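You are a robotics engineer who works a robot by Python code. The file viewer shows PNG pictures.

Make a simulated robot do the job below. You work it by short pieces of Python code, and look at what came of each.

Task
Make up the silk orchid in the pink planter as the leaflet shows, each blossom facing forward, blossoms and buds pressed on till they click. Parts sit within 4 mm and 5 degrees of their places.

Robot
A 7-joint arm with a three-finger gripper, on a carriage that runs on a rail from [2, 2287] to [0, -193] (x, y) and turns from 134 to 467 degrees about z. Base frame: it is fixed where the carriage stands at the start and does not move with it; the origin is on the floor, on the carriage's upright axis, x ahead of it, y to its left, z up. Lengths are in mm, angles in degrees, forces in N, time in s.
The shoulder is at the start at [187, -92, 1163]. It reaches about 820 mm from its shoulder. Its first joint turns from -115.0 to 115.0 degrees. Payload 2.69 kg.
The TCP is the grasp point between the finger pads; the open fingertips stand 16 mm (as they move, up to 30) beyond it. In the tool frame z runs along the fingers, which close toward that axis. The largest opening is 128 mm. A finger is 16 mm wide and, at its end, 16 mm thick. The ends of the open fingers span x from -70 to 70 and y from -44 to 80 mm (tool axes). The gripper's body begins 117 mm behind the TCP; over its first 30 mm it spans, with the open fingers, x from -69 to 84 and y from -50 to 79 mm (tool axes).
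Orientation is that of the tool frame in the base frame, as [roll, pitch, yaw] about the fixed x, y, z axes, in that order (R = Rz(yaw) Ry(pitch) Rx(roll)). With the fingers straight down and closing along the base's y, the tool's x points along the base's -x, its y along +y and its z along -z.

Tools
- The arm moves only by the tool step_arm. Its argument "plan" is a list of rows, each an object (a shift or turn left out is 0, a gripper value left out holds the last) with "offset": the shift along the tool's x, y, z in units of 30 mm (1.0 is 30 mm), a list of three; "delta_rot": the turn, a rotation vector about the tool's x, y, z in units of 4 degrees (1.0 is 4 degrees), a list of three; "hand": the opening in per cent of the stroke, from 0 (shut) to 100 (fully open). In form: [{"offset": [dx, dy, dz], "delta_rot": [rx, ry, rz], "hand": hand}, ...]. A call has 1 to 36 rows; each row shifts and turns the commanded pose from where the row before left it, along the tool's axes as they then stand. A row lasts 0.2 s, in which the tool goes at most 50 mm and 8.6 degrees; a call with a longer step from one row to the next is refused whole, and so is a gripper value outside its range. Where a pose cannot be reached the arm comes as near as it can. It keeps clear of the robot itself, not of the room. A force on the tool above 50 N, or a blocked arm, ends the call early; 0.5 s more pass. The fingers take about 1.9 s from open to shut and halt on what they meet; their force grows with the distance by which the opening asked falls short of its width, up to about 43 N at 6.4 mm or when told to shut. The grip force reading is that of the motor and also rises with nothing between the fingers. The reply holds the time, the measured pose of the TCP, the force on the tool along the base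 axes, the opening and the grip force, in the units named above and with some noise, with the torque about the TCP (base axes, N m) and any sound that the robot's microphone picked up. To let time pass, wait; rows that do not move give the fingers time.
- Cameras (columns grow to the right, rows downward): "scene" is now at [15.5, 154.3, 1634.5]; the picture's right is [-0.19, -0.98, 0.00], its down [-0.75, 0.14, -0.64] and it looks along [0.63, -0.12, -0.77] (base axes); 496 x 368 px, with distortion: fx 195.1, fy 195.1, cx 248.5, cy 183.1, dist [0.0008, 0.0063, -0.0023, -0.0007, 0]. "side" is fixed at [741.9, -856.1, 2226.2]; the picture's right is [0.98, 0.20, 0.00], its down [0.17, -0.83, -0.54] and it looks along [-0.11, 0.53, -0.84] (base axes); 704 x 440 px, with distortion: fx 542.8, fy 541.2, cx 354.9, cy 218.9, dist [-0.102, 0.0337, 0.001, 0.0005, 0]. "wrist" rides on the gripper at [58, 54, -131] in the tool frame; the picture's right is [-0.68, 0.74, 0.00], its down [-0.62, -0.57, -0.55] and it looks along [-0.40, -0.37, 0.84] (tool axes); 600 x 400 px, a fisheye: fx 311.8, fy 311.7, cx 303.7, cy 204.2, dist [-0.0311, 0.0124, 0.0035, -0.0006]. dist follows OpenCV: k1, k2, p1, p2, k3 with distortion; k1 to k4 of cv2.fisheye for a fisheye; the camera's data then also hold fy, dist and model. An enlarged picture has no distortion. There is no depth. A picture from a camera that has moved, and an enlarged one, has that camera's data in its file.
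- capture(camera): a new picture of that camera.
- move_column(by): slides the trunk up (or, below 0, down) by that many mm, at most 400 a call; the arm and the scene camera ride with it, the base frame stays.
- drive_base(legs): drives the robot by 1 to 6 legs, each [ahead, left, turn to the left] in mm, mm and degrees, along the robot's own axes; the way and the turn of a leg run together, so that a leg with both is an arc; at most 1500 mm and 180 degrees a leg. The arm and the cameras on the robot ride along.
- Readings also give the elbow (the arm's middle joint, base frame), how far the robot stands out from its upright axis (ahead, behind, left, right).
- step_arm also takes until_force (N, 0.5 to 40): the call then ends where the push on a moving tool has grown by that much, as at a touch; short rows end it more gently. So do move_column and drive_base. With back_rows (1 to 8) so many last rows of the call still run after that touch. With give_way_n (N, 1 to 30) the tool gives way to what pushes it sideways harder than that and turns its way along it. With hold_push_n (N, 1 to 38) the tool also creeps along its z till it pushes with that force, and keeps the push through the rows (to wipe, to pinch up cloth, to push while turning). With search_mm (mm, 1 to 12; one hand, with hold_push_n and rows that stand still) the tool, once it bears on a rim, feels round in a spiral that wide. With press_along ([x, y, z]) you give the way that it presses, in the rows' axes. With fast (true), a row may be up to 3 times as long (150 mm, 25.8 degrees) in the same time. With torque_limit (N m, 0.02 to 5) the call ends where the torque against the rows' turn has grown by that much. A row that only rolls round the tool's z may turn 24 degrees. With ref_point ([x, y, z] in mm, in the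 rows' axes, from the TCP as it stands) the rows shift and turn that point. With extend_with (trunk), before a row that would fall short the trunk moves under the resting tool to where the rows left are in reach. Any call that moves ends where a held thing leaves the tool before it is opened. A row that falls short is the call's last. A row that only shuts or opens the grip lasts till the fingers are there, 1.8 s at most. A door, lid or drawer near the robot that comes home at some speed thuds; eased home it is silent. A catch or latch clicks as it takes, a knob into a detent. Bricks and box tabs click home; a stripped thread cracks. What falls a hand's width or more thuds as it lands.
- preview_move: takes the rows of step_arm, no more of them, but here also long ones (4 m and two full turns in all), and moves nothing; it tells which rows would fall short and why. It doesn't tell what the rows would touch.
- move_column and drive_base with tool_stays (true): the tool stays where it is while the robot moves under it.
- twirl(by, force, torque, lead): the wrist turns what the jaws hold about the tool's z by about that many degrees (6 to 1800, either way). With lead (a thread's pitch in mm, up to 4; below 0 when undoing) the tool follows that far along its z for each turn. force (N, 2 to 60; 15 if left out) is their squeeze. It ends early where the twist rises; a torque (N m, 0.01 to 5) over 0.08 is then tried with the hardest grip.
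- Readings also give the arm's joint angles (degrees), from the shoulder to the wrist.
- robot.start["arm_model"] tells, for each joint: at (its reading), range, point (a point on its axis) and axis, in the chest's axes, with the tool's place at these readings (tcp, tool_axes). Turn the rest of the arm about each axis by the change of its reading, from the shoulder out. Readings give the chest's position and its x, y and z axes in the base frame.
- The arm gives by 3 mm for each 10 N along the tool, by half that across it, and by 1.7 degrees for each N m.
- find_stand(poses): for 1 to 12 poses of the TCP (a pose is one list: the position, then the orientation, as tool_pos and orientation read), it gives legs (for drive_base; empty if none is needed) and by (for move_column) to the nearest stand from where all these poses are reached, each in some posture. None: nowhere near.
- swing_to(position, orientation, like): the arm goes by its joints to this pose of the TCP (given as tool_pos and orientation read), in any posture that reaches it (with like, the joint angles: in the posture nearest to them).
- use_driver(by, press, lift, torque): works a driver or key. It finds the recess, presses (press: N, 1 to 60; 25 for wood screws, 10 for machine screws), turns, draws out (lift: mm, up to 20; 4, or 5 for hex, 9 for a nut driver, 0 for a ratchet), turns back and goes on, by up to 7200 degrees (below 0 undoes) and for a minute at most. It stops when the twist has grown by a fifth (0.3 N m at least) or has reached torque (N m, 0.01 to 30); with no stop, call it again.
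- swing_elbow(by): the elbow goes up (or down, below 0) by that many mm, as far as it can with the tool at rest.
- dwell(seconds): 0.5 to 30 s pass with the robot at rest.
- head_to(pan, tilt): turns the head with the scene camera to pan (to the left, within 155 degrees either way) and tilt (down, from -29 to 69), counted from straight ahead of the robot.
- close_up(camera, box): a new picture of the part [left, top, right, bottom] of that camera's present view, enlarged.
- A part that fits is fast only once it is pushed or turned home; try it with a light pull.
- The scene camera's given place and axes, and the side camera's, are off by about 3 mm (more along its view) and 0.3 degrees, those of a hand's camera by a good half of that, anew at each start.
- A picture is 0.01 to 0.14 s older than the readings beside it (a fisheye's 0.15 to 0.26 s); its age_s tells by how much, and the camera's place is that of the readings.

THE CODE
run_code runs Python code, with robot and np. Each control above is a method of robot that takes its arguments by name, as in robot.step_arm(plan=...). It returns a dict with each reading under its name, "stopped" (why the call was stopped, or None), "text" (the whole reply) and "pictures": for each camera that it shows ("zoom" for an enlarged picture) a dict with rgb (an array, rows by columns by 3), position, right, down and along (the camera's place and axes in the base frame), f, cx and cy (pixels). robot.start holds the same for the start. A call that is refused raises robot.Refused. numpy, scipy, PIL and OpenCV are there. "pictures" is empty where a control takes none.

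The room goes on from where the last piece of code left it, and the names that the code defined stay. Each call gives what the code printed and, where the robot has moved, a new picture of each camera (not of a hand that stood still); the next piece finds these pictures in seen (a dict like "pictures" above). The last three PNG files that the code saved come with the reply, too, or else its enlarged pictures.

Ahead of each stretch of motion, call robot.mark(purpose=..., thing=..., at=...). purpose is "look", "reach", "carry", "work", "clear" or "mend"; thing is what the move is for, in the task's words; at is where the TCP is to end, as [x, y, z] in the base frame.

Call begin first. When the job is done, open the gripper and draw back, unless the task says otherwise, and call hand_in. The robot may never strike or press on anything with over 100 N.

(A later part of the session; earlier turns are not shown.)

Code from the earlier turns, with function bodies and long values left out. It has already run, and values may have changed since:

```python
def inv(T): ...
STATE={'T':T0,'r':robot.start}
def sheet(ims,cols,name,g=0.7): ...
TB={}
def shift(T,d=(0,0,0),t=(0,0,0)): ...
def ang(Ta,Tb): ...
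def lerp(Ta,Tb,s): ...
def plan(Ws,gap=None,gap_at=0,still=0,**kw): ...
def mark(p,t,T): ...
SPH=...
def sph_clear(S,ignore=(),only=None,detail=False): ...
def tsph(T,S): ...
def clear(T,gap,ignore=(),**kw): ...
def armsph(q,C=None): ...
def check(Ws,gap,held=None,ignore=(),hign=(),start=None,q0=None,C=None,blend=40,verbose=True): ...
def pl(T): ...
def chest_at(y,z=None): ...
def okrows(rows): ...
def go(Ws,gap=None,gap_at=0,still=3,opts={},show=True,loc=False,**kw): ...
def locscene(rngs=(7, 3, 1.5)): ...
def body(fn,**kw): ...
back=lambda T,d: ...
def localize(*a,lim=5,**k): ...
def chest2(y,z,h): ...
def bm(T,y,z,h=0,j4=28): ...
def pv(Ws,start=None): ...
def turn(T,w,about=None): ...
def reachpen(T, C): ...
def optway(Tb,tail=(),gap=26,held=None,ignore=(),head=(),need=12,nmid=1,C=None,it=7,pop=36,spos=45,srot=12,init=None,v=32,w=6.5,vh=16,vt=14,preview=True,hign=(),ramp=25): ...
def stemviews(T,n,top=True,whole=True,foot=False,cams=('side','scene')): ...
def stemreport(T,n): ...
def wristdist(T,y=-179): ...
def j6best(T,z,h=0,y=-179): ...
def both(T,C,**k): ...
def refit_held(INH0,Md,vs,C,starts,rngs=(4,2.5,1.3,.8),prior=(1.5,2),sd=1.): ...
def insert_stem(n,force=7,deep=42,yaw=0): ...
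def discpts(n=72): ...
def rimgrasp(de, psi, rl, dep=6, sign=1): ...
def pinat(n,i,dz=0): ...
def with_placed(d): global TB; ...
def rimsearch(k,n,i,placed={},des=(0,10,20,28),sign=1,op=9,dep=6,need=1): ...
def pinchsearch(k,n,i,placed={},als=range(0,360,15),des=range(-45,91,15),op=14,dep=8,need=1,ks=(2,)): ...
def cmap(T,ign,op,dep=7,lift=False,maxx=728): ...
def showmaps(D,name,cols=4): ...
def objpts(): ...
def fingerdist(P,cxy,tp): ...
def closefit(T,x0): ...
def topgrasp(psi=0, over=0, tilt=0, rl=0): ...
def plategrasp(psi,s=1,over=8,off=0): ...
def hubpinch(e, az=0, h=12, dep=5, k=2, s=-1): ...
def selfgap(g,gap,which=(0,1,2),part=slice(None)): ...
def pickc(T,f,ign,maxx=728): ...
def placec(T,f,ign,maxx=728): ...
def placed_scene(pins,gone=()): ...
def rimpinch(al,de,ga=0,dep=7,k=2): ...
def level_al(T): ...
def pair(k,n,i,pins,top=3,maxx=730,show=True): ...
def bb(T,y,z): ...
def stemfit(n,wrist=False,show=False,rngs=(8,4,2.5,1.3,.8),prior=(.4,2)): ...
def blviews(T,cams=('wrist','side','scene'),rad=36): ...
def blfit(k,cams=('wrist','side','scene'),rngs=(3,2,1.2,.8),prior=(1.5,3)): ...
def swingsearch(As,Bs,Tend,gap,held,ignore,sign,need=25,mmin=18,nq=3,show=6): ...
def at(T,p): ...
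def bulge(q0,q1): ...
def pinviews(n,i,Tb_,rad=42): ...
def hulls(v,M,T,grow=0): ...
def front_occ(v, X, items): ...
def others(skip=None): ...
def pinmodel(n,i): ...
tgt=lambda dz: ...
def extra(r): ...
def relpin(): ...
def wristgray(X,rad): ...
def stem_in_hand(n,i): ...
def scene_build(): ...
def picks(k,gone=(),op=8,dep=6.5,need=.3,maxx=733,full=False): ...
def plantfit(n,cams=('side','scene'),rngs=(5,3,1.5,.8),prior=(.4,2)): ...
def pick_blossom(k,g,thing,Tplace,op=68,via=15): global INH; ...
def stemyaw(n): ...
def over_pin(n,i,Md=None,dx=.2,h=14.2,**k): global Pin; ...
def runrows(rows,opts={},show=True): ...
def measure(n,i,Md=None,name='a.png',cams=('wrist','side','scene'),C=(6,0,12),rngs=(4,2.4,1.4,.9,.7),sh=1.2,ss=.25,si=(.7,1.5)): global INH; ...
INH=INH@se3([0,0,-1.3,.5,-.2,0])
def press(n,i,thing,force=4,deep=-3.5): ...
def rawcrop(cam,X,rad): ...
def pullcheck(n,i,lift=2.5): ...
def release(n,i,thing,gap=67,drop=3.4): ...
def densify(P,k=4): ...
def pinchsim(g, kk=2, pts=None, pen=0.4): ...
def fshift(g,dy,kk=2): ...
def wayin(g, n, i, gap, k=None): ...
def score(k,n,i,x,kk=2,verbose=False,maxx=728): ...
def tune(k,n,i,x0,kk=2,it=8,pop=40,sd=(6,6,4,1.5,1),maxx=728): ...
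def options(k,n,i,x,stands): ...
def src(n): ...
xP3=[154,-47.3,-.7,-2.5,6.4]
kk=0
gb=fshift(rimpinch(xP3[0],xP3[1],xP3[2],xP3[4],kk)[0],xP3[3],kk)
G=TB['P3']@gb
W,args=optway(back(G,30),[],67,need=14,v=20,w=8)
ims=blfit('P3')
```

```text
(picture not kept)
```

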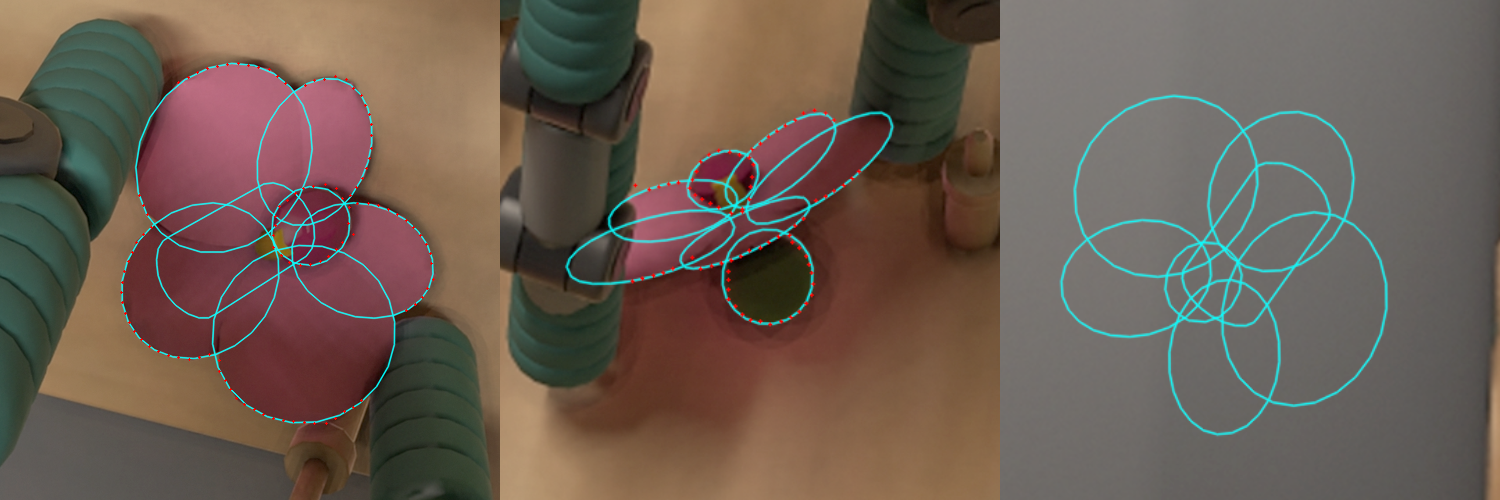

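```python
del TB['P3'];scene_build();held=tsph(INH,SPH['bl']);g=inv(INH)
w=wayin(g,'n',1,58);print(w)
Ph=pinat('n',1,17)@g;print(Ph.round(2),clear(Ph,58),clear(pinat('n',1)@g,58),clear(pinat('n',1)@g,66))
for s in (0,8,16,30,50,70,100,140):
    T=shift(Ph,w[2]*s);print(s,T[:3,3].round(),clear(T,58)[:2],sph_clear(tsph(T,held))[:2],bb(T,40,1157)[0])
T0=STATE['T']
for d in ([0,0,10],[0,0,25],[0,0,50]): print(d,sph_clear(tsph(shift(T0,d),held))[:2],clear(shift(T0,d),58)[:2])
for d in (10,25,50): print(d,sph_clear(tsph(back(T0,d),held))[:2],clear(back(T0,d),58)[:2])
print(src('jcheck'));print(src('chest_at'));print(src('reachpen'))
```

```text
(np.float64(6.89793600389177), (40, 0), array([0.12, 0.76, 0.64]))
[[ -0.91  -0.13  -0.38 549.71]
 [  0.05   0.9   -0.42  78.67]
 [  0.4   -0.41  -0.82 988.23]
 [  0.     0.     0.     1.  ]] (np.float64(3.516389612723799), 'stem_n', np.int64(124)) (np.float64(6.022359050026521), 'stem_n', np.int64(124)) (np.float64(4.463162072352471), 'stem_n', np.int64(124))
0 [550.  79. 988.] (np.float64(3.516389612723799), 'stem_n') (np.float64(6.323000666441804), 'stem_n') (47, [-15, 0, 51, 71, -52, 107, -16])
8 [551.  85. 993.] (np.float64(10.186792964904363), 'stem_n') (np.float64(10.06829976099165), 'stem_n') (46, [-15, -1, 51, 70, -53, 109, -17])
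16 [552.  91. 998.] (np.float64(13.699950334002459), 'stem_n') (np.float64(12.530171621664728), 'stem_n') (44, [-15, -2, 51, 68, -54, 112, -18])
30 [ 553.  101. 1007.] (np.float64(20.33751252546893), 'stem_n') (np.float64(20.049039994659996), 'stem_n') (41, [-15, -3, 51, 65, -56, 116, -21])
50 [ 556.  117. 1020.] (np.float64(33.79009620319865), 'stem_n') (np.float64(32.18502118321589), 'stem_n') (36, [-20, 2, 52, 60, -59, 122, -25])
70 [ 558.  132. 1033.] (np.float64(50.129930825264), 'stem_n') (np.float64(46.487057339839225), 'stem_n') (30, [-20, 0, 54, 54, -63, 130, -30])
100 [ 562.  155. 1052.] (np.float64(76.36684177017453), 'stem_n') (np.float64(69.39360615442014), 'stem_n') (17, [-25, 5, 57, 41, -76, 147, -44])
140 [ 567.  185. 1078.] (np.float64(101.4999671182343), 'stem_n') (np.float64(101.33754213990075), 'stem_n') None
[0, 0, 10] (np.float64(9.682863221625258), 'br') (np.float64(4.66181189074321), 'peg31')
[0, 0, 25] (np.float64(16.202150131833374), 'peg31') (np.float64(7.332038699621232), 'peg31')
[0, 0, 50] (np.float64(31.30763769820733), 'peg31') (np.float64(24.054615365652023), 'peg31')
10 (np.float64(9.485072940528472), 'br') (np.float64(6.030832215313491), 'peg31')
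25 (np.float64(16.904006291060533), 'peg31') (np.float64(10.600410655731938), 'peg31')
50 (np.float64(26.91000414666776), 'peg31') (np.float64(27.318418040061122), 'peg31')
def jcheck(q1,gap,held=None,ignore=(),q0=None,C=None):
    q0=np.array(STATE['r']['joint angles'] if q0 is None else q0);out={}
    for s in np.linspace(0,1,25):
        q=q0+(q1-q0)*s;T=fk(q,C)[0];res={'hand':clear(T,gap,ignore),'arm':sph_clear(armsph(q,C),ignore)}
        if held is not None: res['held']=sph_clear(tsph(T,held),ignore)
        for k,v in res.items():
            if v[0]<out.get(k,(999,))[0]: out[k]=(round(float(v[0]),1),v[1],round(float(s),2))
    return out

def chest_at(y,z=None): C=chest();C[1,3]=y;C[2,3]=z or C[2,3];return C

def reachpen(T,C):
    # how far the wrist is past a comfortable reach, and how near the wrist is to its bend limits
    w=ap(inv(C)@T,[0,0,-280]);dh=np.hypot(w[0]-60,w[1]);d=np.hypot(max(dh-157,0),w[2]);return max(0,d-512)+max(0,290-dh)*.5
at 314 s; pictures: none, as the robot has not moved
```

```python
xY1=[350.6,40.3,4,2.5,7.2]
for y in (40,80,120,160):
    print(y,[ (bb(shift(Ph,w[2]*s),y,1157)[0] or [None])[0] for s in (0,30,70,100)])
options('Y1','n',2,xY1,[(80,1157),(80,1157),(80,1220)])
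```

```text
40 [47, 41, 30, 17]
80 [51, 46, 37, 28]
120 [54, 50, 42, 35]
160 [56, 52, 46, 40]
k 2 turn 44 pick 4.1 place 4.8 way (np.float64(6.720729967712851), (40, -30))
    pick (80, 1157) [(32, [80, -73, 57, 104, 36, 17, -140]), (36, [75, -67, 56, 108, -128, -15, 39])]
    place (80, 1157) [(57, [5, -24, 39, 81, -59, 97, 62]), (6, [45, -72, 63, 30, -155, -138, -40])]
    place (80, 1220) [(61, [-30, 24, 45, 86, -58, 79, 67]), None]
k 1 turn 159 pick 4.1 place 4.8 way (np.float64(6.720729967712851), (40, -30))
    pick (80, 1157) [(51, [-35, 82, 59, 96, 20, 32, 70]), (36, [75, -67, 56, 108, -128, -15, -81])]
    place (80, 1157) [(57, [5, -24, 39, 81, -59, 97, -58]), (6, [45, -72, 63, 30, -155, -138, -160])]
    place (80, 1220) [(61, [-30, 24, 45, 86, -58, 79, -53]), None]
k 0 turn 84 pick 4.1 place 4.8 way (np.float64(6.720729967712851), (40, -30))
    pick (80, 1157) [(51, [-35, 82, 59, 96, 20, 32, -50]), (34, [-15, 60, 55, 112, -130, -21, 127])]
    place (80, 1157) [(20, [-65, 67, 57, 44, -67, 105, 152]), (6, [45, -72, 63, 30, -155, -138, 80])]
    place (80, 1220) [(13, [-70, 73, 65, 42, -64, 97, 159]), None]
at 314 s; pictures: none, as the robot has not moved
```

```python
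T0=STATE['T'].copy();Tf=shift(Ph,w[2]*60)
Tu=at(lerp(T0,Tf,.45),[605,-235,1150]);print(ang(T0,Tu),ang(Tu,Tf))
W1=[back(T0,30),Tu]
q=check(W1,58,held,blend=25)
for dy in (0,100,150,200):
    T=shift(Tu,[0,dy,0]);print(dy,clear(T,58)[:2],sph_clear(tsph(T,held))[:2],sph_clear(armsph(q,chest_at(-117+dy)))[:2])
print(okrows(plan(W1,v=[16,36],w=6.5,blend=25)))
Tm_=at(lerp(Tu,Tf,.6),[590,85,1160])
check([Tm_,Tf,shift(Ph,w[2]*8)],58,held,start=shift(Tu,[0,200,0]),q0=q,C=chest_at(83),blend=60)
```

```text
23.314617939346583 28.495644148090268
  leg 0 {'hand': (4.0, 'br', 0.0), 'held': (-0.3, 'br', 0.0)}
  leg 1 {'hand': (23.9, 'peg31', 1.05), 'held': (28.0, 'peg31', 1.05)}
  ik err 0.2 q [ -9.  15.  39.  47. -66. 126. -83.]
0 (np.float64(176.27221289353213), 'stem_g') (np.float64(251.5322659148588), 'stem_g') (np.float64(205.16394471188744), 'stem_n')
100 (np.float64(113.10239168279266), 'stem_n') (np.float64(156.5896907917044), 'stem_g') (np.float64(169.64470703391086), 'stem_n')
150 (np.float64(72.15008801580048), 'stem_n') (np.float64(112.09131471343306), 'stem_g') (np.float64(166.19570301518183), 'stem_n')
200 (np.float64(37.15923787186767), 'stem_n') (np.float64(73.93934674624758), 'stem_g') (np.float64(173.20449369439254), 'stem_n')
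(True, 'every row is in reach')
  leg 0 {'hand': (13.0, 'stem_n', 0.88), 'held': (27.3, 'stem_n', 0.83)}
  leg 1 {'hand': (16.2, 'stem_n', 1.02), 'held': (17.3, 'stem_n', 1.3)}
  leg 2 {'hand': (10.2, 'stem_n', 3.0), 'held': (10.1, 'stem_n', 3.0)}
  ik err 0.2 q [-34.  29.  52.  67. -57. 106. -26.]
at 316 s; pictures: scene, wrist, side
```

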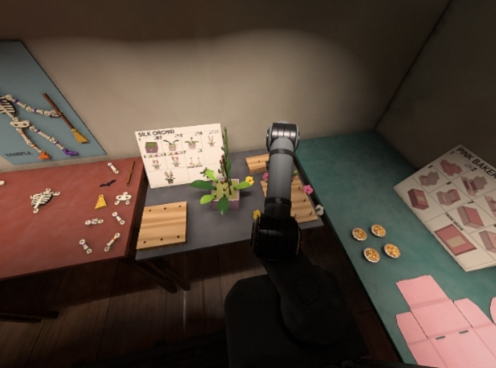

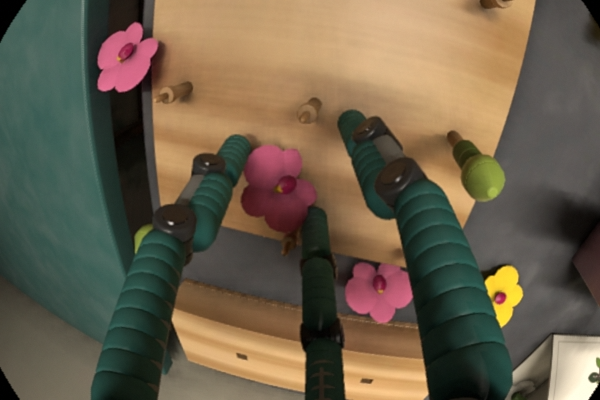

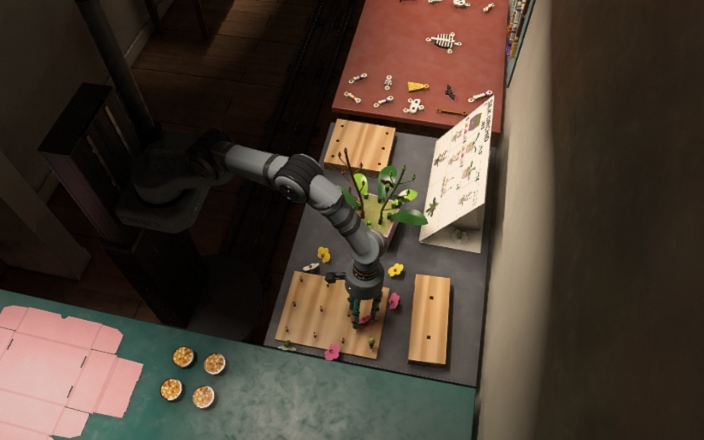

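```python
Tu=at(lerp(T0,Tf,.45),[615,-235,1160]);mark('carry','pink blossom',pinat('n',1)@g)
go([back(T0,30),Tu],v=[16,36],w=6.5,blend=25,still=0)
body(robot.drive_base,legs=[[0,200,0]])
locscene()
print(STATE['T'][:3,3],STATE['r']['finger_gap'])
```

```text
t 319.4 pos [616.3, -235.0, 1160.3] F [-0.3, 0.3, 0.0] M [-0.02, 0.01, -0.02] gap 57.3 gf 43.2 q [-3, 6, 44, 35, -75, 139, -92] 
   pose [ 615.19 -235.1  1160.28] err [ 0.19 -0.1   0.28] [0.07 0.02 0.05]
t 321.6 pos [617.2, -32.7, 1161.2] F [-0.1, -0.4, -0.3] M [0.03, 0.02, -0.04] gap 57.3 gf 43.0 q [-3, 6, 44, 35, -75, 139, -92] 
   chest [0.0, 84.0, 1156.6] base [0.8, 81.9, 0.1] 
   head camera offset [ 0.42 -0.76  1.1  -0.    0.07  0.05] med 0.31 508
[ 617.12  -32.07 1161.27] 57.3
at 322 s; pictures: scene, wrist, side, z.png
```

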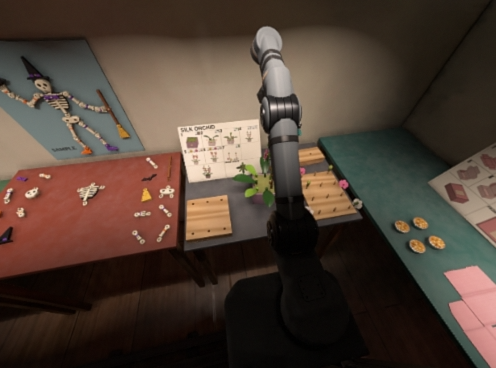

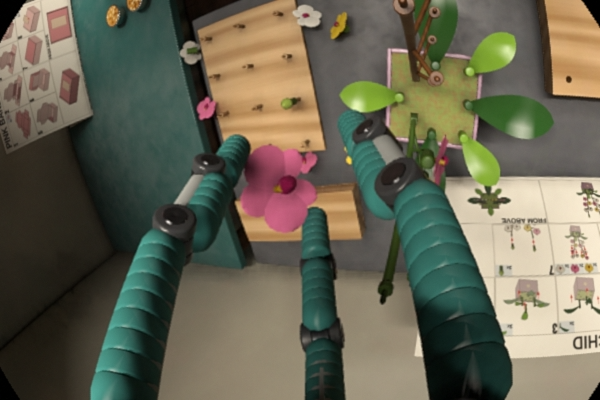

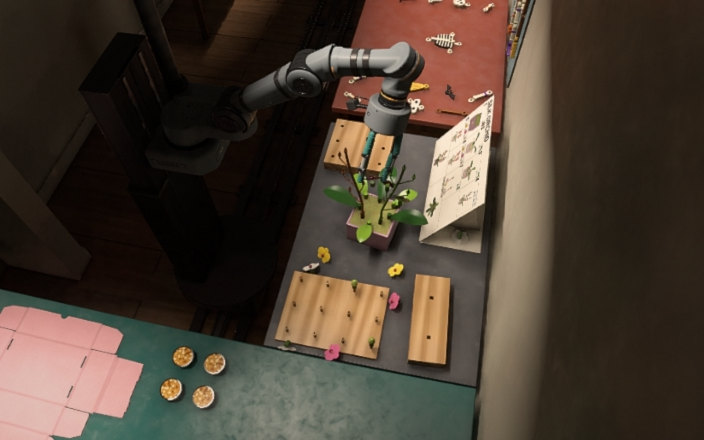

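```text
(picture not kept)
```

```python
localize()
Tf=shift(Ph,w[2]*55);Te=shift(Ph,w[2]*10)
W,args=optway(Tf,[Te],58,held,need=24,init=[at(lerp(STATE['T'],Tf,.5),[610,110,1150])],v=28)
check(W,58,held,blend=args['blend'])
```

```text
seen: shift [-0. -0.  0.] [0. 0. 0.] sd [1.01 1.01 1.  ] n 146 / 326 br:50 lr:42 lr3:12 sr:42
   way 1 len 325 pen 6 ('stem_n', np.float64(23.2)) [[603.0, 103.0, 1128.0], [557.0, 120.0, 1023.0]]
  leg 0 {'hand': (23.5, 'stem_g', 0.17), 'held': (25.5, 'stem_n', 0.9)}
  leg 1 {'hand': (23.2, 'stem_n', 1.19), 'held': (26.7, 'stem_n', 1.04)}
  leg 2 {'hand': (11.1, 'stem_n', 3.0), 'held': (11.1, 'stem_n', 3.0)}
  ik err 0.2 q [-26.  19.  50.  71. -55. 105. -22.]
at 326 s; pictures: scene, wrist, side, z.png
```

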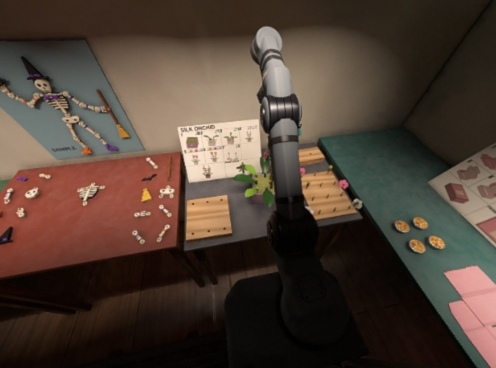

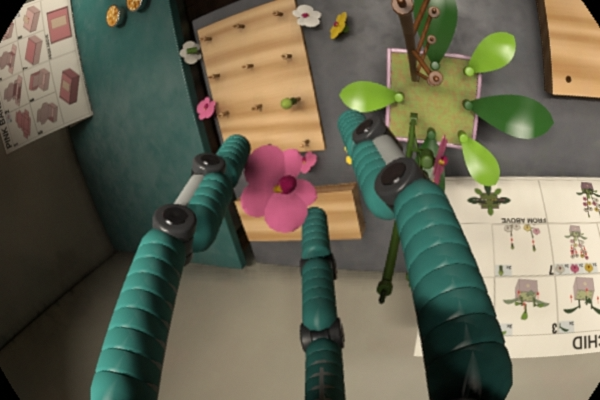

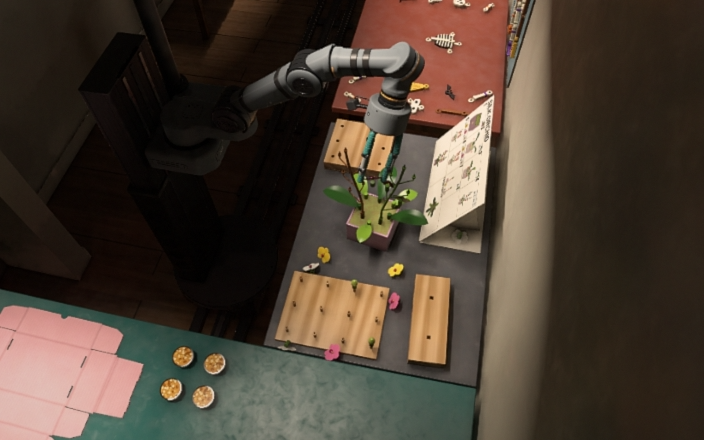

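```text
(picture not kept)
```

```python
go(W,loc=True,**args)
Pin=measure('n',1)
```

```text
t 331.7 pos [552.0, 86.6, 992.3] F [-0.36, 0.2, -0.72] M [0.0, -0.03, 0.01] gap 57.3 gf 43.1 q [-24, 16, 50, 72, -55, 105, -21] 
   seen: shift [-0. -0.  0.] [0. 0. 0.] sd [1.01 1.01 1.  ] n 161 / 202 br:40 lr:29 lr3:20 sr:72
   pose [551.    86.42 994.03] err [ 0.04  0.14 -0.58] [-0.04  0.05  0.04]
   hand [ 0.74  0.53  0.32 -0.11 -0.01 -0.22] in hand [-0.48 -0.01 -0.48  0.38 -0.85 -0.62]
n foot-hole [ -0.17  -0.09 -36.41] rot err [-0.58 -0.91  0.31]
   pin alone [0.38 0.18 0.32] [4, 25, 0]
   hub - pin [ 7.27  1.08 22.08] rot [ 0.8 -1.  -0.4]
at 335 s; pictures: scene, wrist, side, z.png, a.png
```

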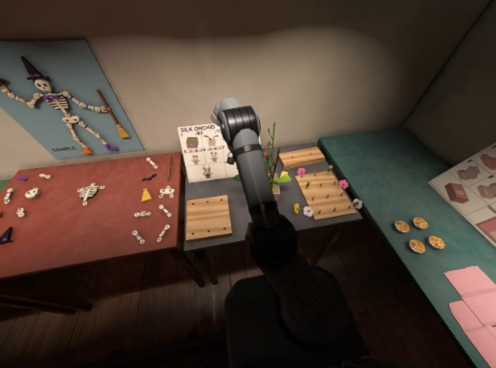

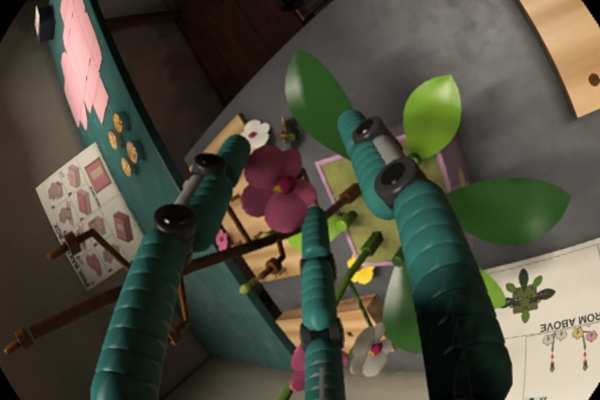

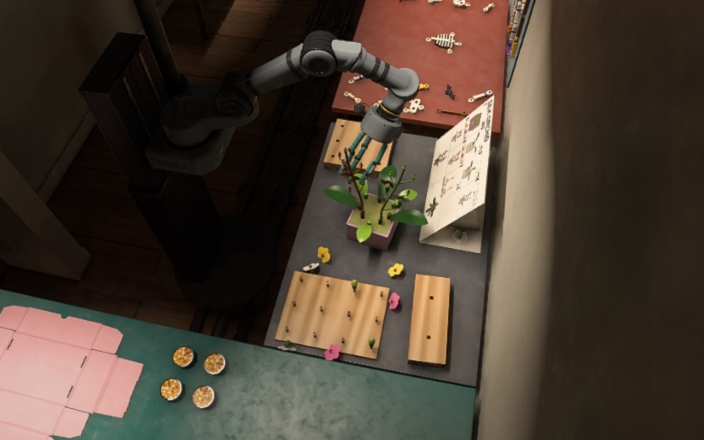

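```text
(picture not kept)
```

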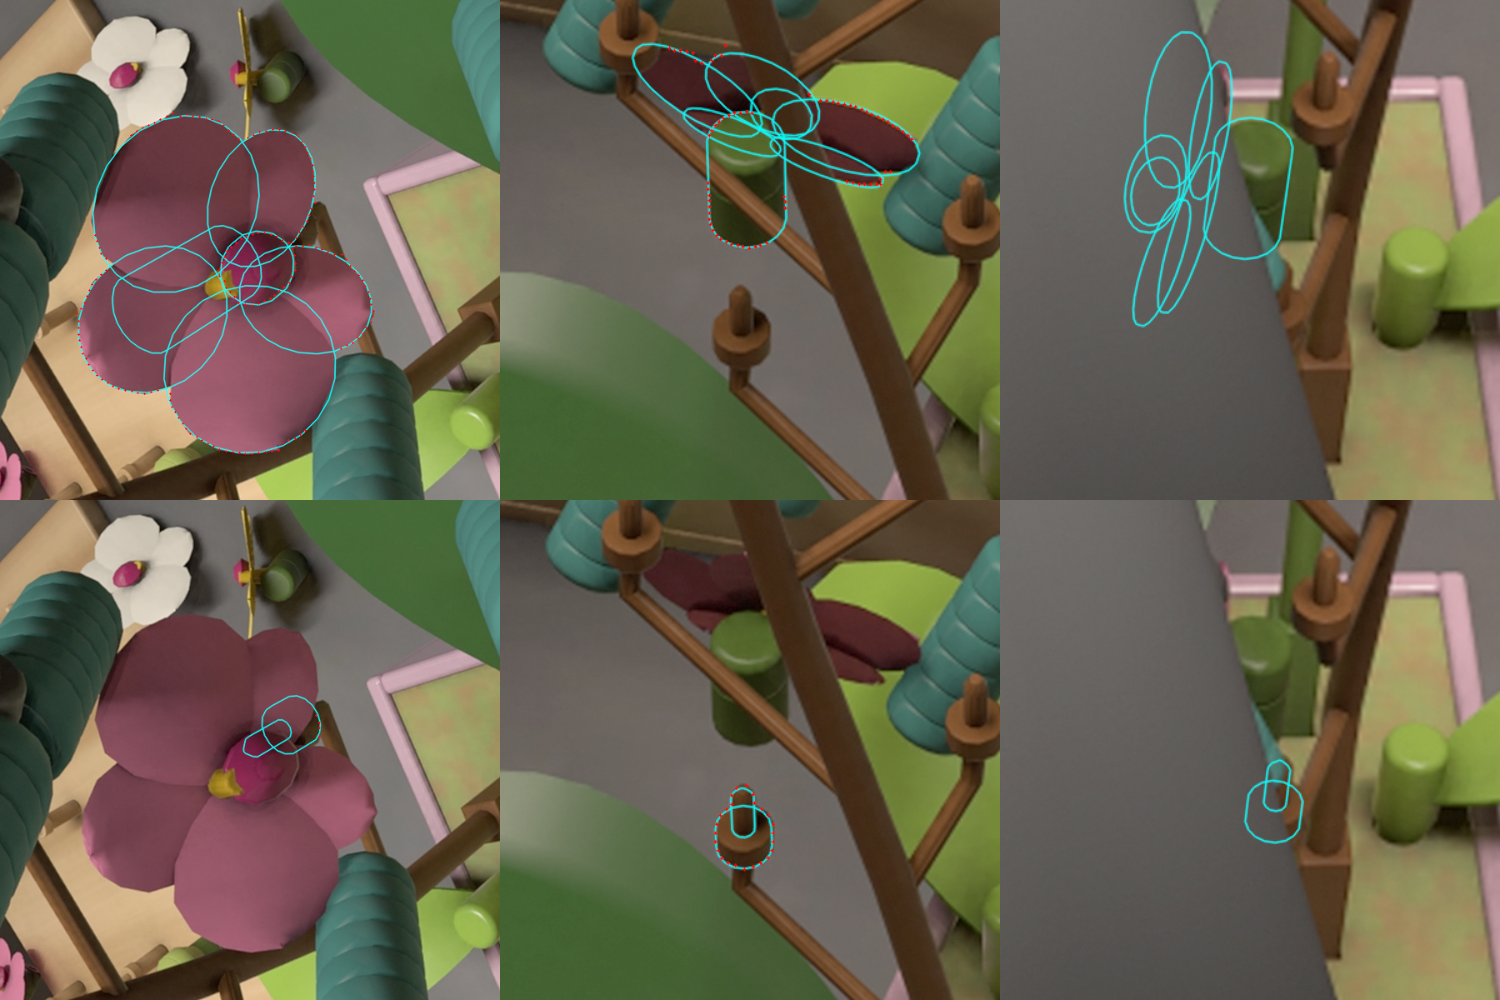

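```python
print([clear(tgt(z),58)[:2] for z in (17,15.7,14,10,5,0)])
over_pin('n',1)
```

```text
[(np.float64(4.599637423105289), 'stem_n'), (np.float64(4.494930968182619), 'stem_n'), (np.float64(4.5140463979705), 'stem_n'), (np.float64(4.481521993836644), 'stem_n'), (np.float64(5.206311318383019), 'stem_n'), (np.float64(6.958806629657058), 'stem_n')]
   hand [ 1.75  0.12  0.43 -0.1   0.19 -0.17] in hand [ 0.21 -0.59 -0.96 -0.07 -0.18 -0.15]
n foot-hole [  0.08  -0.3  -36.53] rot err [-0.6  -0.97  0.16]
   pin alone [0.2  0.43 0.03] [4, 18, 0]
   hub - pin [-0.08  1.09 13.96] rot [ 0.2 -0.3  0. ]
   pin now - before [-0.01  0.19 -0.47]
at 341 s; pictures: scene, wrist, side, z.png, a.png
```

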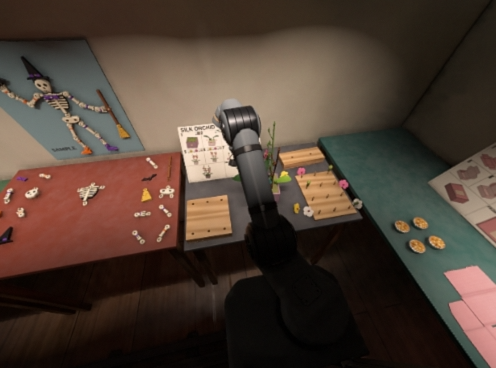

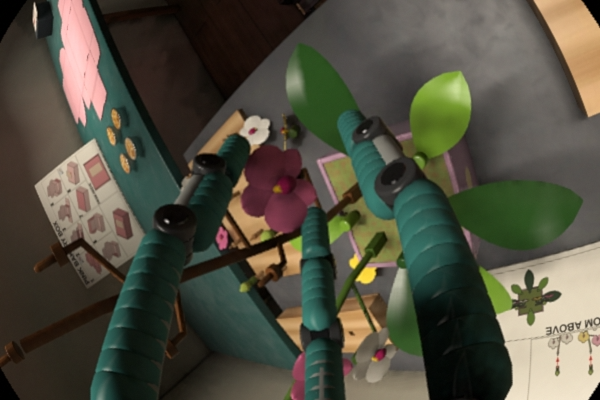

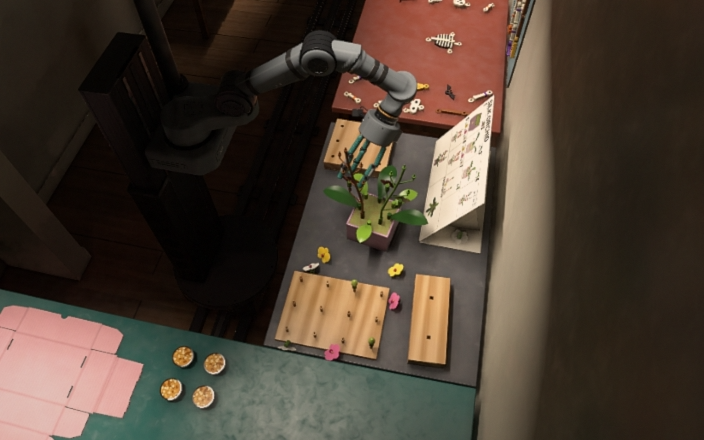

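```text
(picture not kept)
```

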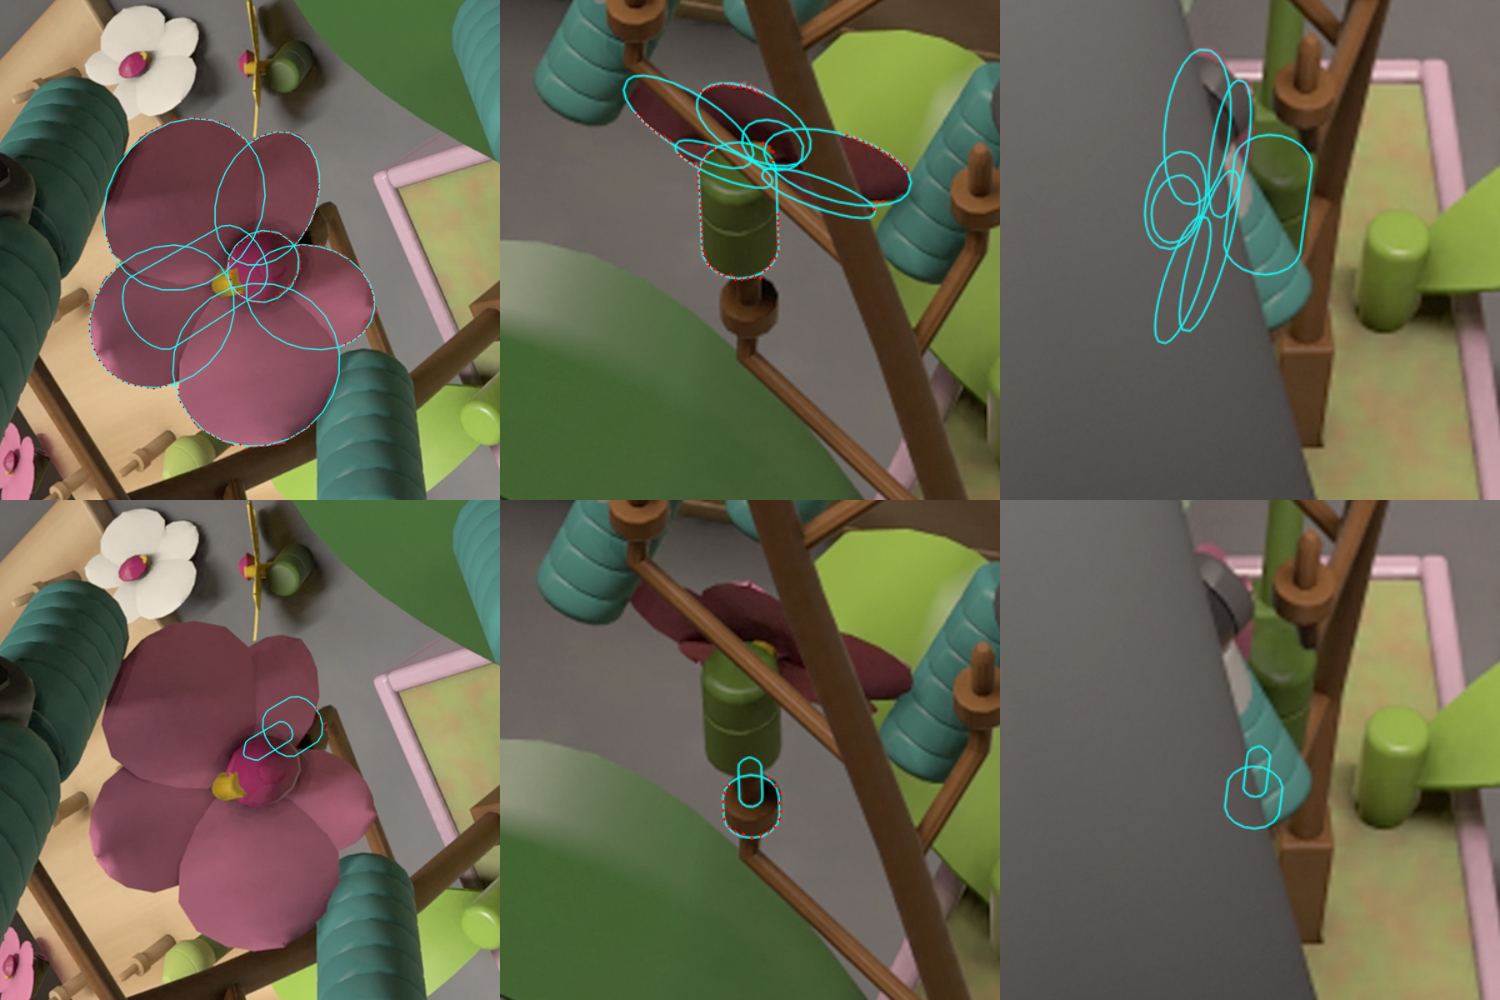

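```python
ok=press('n',1,'pink blossom')
if ok: pullcheck('n',1)
```

```text
t 344.3 pos [553.0, 80.9, 970.2] F [-0.6, 1.0, 1.4] M [0.09, 0.13, 0.03] gap 57.3 gf 43.1 q [-25, 18, 52, 74, -54, 99, -17] {'heard': 'snap'}
STOPPED stopped in row 14: the force on the tool changed by as much as was ask
   hub - pin [ 0.06  0.28 -0.11] rot [-0.   0.  -0.1]
   heard ['snap']
t 346.2 pos [551.6, 80.0, 974.5] F [-0.85, 0.23, -0.71] M [0.1, 0.16, -0.04] gap 57.3 gf 42.4 q [-25, 18, 51, 74, -54, 99, -17] 
   pull ['mean force: [-0.85, 0.23, -0.71]']
at 346 s; pictures: scene, wrist, side, z.png, a.png
```

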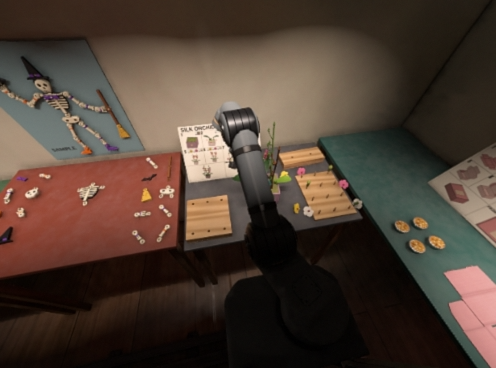

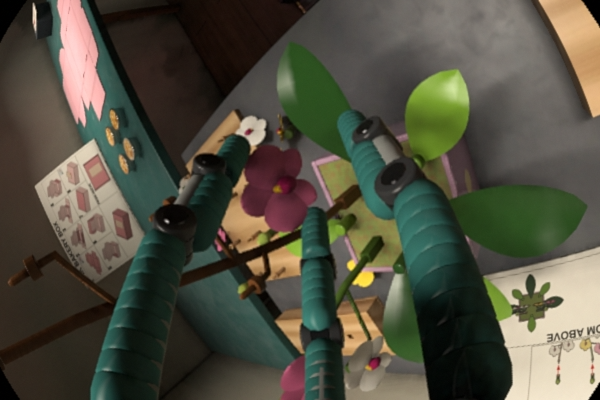

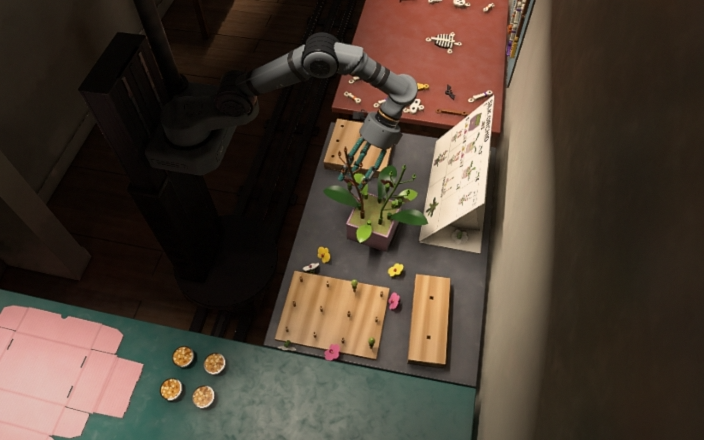

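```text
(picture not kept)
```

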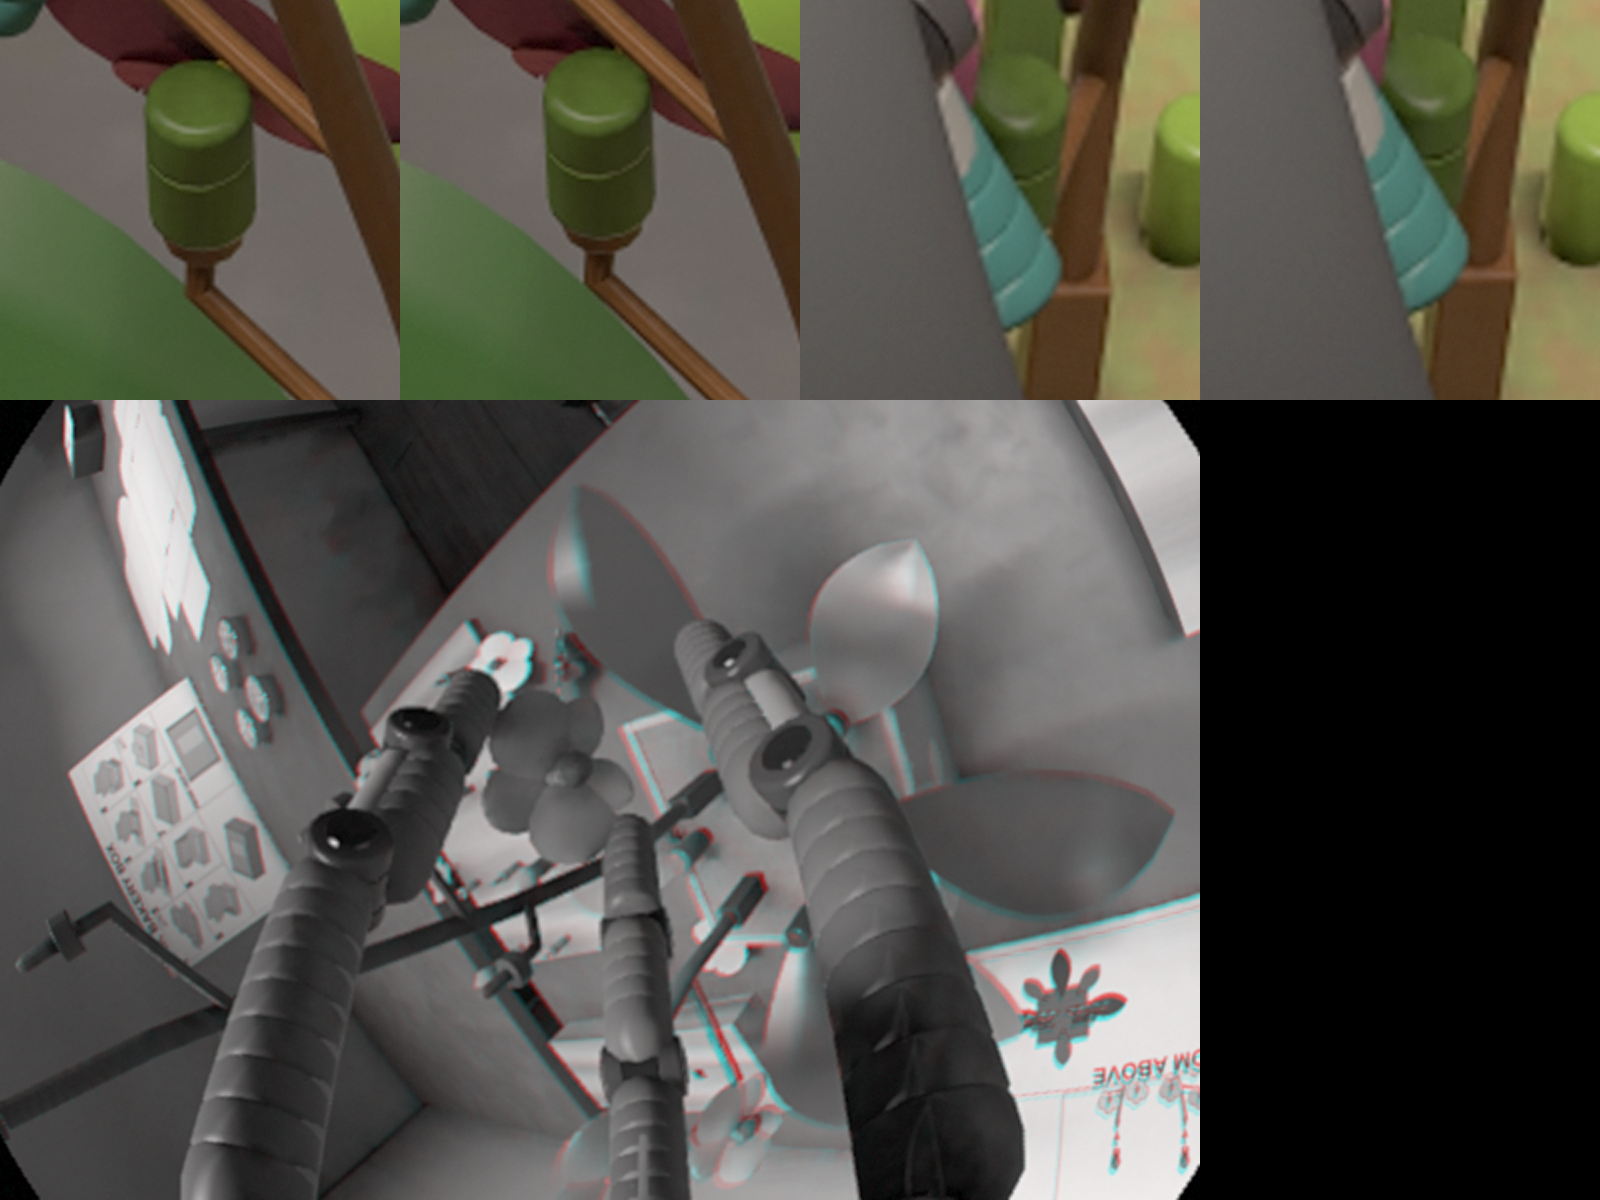

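```python
release('n',1,'pink blossom',gap=66)
def wayout(T,gap,dists=(5,10,16,24,34,48),show=4):
    res=[]
    for a in np.arange(-60,61,15):
        for b in np.arange(-60,61,15):
            d=T[:3,:3]@np.array([np.tan(np.radians(a)),np.tan(np.radians(b)),-1]);d/=np.linalg.norm(d)
            cs=[clear(shift(T,d*s),gap)[0] for s in dists];res.append((min(c-s*.1 for c,s in zip(cs,dists)),d,np.round(cs,1)))
    res.sort(key=lambda r:-r[0])
    for r in res[:show]: print('   ',round(r[0],1),r[1].round(2),r[2])
    return res[0][1]
print(clear(STATE['T'],66,detail=True))
dout=wayout(STATE['T'],66)
```

```text
t 349.9 pos [550.9, 78.2, 971.0] F [0.2, -0.2, 2.2] M [-0.02, 0.11, 0.03] gap 57.3 gf 42.9 q [-25, 18, 52, 75, -54, 98, -16] 
t 351.3 pos [551.6, 79.3, 970.0] F [-0.22, 0.2, 0.11] M [-0.02, 0.02, -0.02] gap 66.6 gf 0.0 q [-25, 18, 52, 75, -54, 98, -16] 
{'stem_n': 6.0, 'n1': 3.0}
    3.0 [0.06 1.   0.04] [ 3.5  5.8  9.9 16.3 25.3 38.5]
    2.9 [0.25 0.83 0.49] [ 3.4  5.5  9.8 16.1 25.  38. ]
    2.9 [0.16 0.95 0.27] [ 3.4  5.8 10.1 16.7 25.9 39.3]
    2.8 [ 0.19  0.98 -0.01] [ 3.3  5.1  8.6 14.8 23.7 36.7]
at 351 s; pictures: scene, wrist, side, z.png
```

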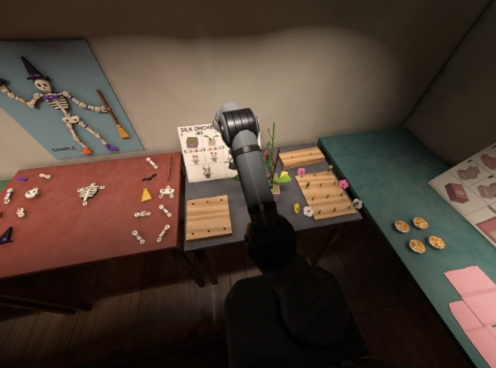

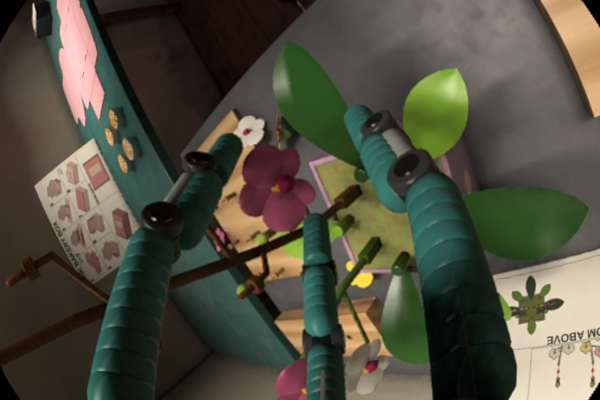

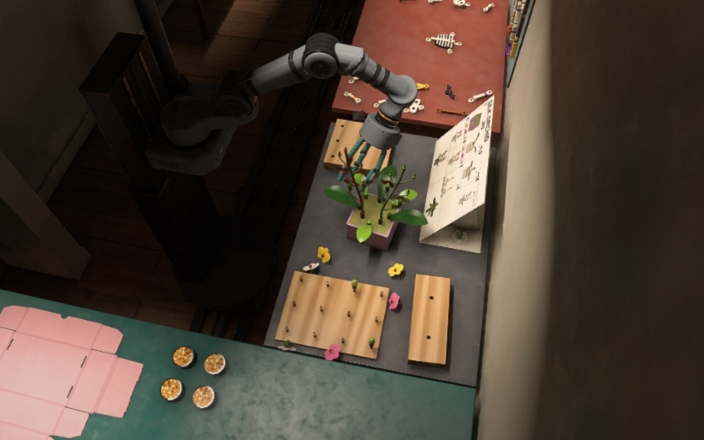

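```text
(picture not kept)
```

```python
ims=blfit('Y1',cams=('side','scene'));sheet(ims,3,'a.png')
c,xY1,gY=tune('Y1','n',2,xY1,kk=1,sd=(5,5,3,1,1),it=6)
print(c);options('Y1','n',2,xY1,[(84,1157),(84,1157)])
```

```text
Y1 moved [-0.09 -0.3   0.32] [-0.1 -0.1 -0.4]
    [347.6  44.2   6.3   2.    6.8] pick 4.2 place 5.4 {'gap': np.float64(59.8), 'slide': np.float64(0.3), 'angles': [13, 10], 'depth': [np.float64(15.6), np.float64(12.9)]} wrist [ 463. -105. 1078.] [ 618.  179. 1277.]
5.2319156853756565
k 2 turn 95 pick 4.3 place 5.4 way (np.float64(6.720729967712931), (40, -30))
    pick (84, 1157) [(37, [70, -64, 55, 110, 30, 12, -132]), (31, [60, -51, 53, 116, -124, -9, 29])]
    place (84, 1157) [(55, [15, -34, 38, 79, -56, 97, 60]), (6, [50, -76, 62, 30, -154, -135, -45])]
k 1 turn 155 pick 4.3 place 5.4 way (np.float64(6.720729967712931), (40, -30))
    pick (84, 1157) [(49, [-40, 86, 60, 93, 11, 31, 79]), (31, [60, -51, 53, 116, -124, -9, -91])]
    place (84, 1157) [(55, [15, -34, 38, 79, -56, 97, -60]), (6, [50, -76, 62, 30, -154, -135, -165])]
k 0 turn 55 pick 4.3 place 5.4 way (np.float64(6.720729967712931), (40, -30))
    pick (84, 1157) [(49, [-40, 86, 60, 93, 11, 31, -41]), (31, [-10, 51, 53, 116, -131, -14, 128])]
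    place (84, 1157) [(21, [-65, 70, 55, 45, -62, 103, 149]), (6, [50, -76, 62, 30, -154, -135, 75])]
at 351 s; pictures: a.png
```

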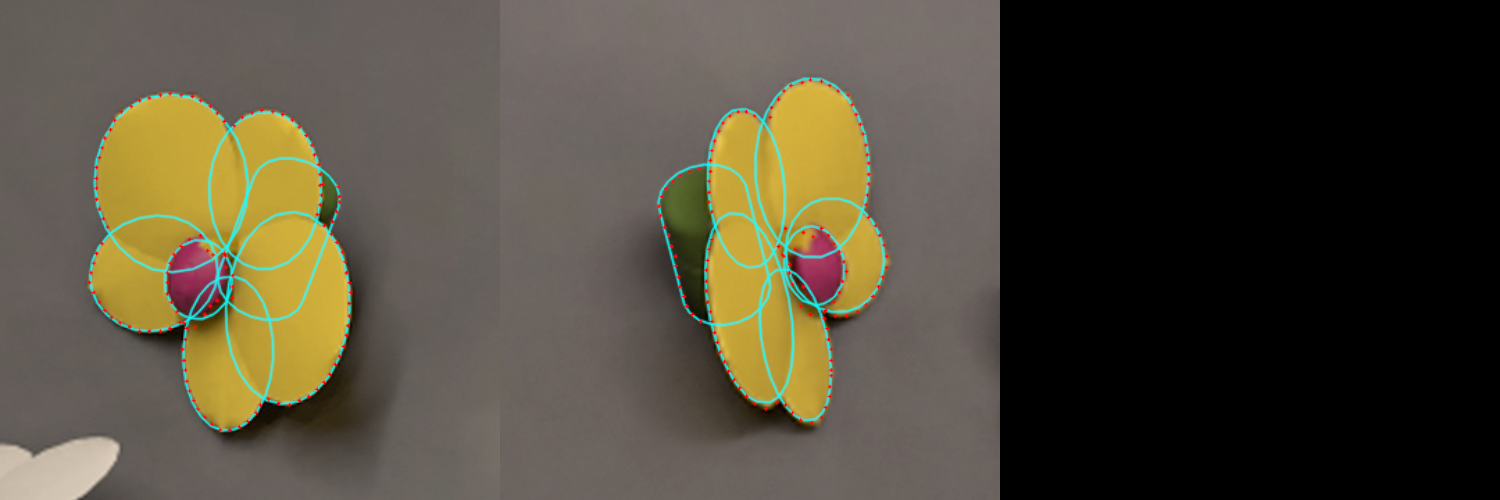

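```python
kk=1;gb=gY;G=TB['Y1']@gb;T0=STATE['T'].copy();T1=shift(T0,np.array([.2,.9,.38])*40)
Gb=back(G,75);print(Gb[:3,3],clear(Gb,67)[:2],clear(back(G,35),67)[:2])
W,args=optway(Gb,[back(G,35)],67,head=[T1],need=25,init=[at(lerp(T1,Gb,.33),[450,130,1020]),at(lerp(T1,Gb,.7),[400,-30,1000])],w=8)
check(W,67,blend=args['blend'])
```

```text
[488.2  -87.12 875.07] (np.float64(37.30806160132007), 'planter') (np.float64(19.30383913823065), 'Y1')
   way 1 len 790 pen 25 ('n1', np.float64(22.5)) [[445.0, 133.0, 1020.0], [428.0, -70.0, 938.0], [488.0, -87.0, 875.0]]
  leg 0 {'hand': (3.5, 'n1', 0.0)}
  leg 1 {'hand': (21.6, 'n1', 1.29)}
  leg 2 {'hand': (25.9, 'stem_n', 2.8)}
  leg 3 {'hand': (39.3, 'stem_n', 3.01)}
  leg 4 {'hand': (19.3, 'Y1', 5.0)}
  ik err 0.2 q [-20.  64.  49. 112.  20.  23.  75.]
at 351 s; pictures: scene, wrist, side, z.png
```

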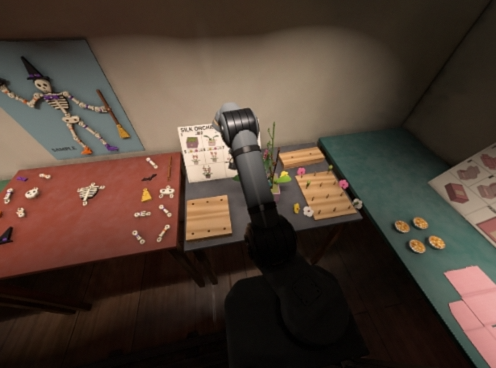

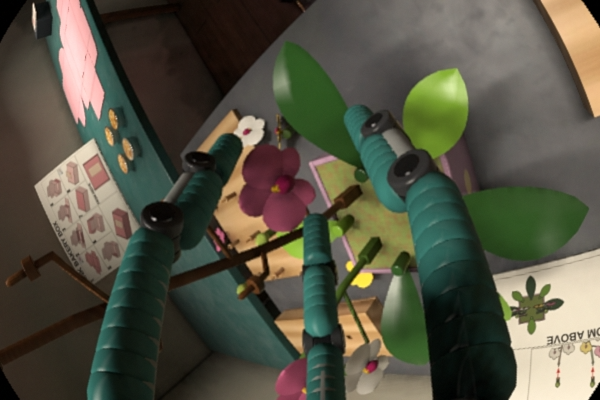

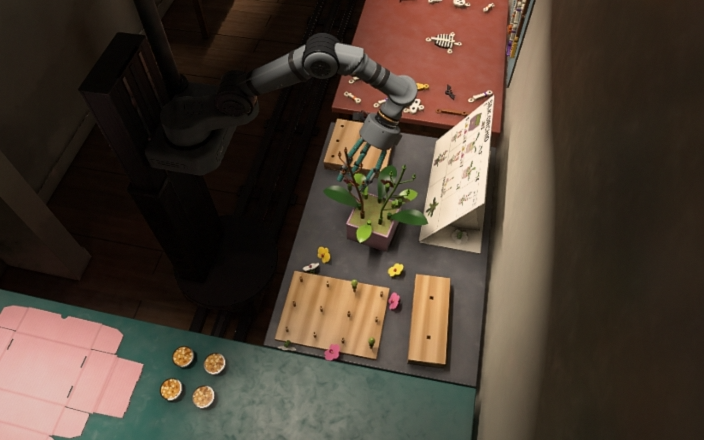

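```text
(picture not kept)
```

```python
print([clear(back(G,s),70,('Y1',))[:2] for s in (0,8,15)],[clear(back(G,s),70)[:2] for s in (0,8,15)])
mark('reach','yellow blossom',G)
go(W,gap=70,gap_at=1.5,loc=True,**args)
ims=blfit('Y1')+plantfit('n');sheet(ims,4,'a.png')
score('Y1','n',2,xY1,1,True)
```

```text
[(np.float64(4.383683736948046), 'table'), (np.float64(12.294022636349542), 'table'), (np.float64(19.21556917332582), 'table')] [(np.float64(4.383683736948046), 'table'), (np.float64(5.583917981122101), 'Y1'), (np.float64(7.365365461073737), 'Y1')]
t 357.6 pos [495.9, -83.8, 835.7] F [0.16, -0.02, -0.07] M [0.04, 0.03, -0.04] gap 70.3 gf 0.1 q [-19, 63, 48, 112, 21, 23, 75] 
   seen: shift [ 0.54 -0.24 -0.27] [-0.05 -0.06 -0.06] sd [0.59 0.29 0.55] n 77 / 79 br:45 lr:32
   pose [494.38 -83.96 835.44] err [ 1.34 -0.34 -0.08] [-0.1  -0.17 -0.02]
Y1 moved [ 0.06 -0.33  0.69] [ 0.5 -0.4 -0.3]
n foot-hole [ -0.04  -0.49 -36.38] rot err [-0.85 -0.88  1.2 ]
   n 1 on pin [ 0.5 -0.6  0.7] rot to stem [ 0.  -0.6 -1.2] to planter [-1.   0.1 -0. ] [80, 119]
    [347.6  44.2   6.3   2.    6.8] pick 4.8 place 5.8 {'gap': np.float64(59.8), 'slide': np.float64(0.3), 'angles': [13, 10], 'depth': [np.float64(15.6), np.float64(12.9)]} wrist [ 461. -108. 1078.] [ 618.  181. 1276.]
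at 358 s; pictures: scene, wrist, side, z.png, a.png
```

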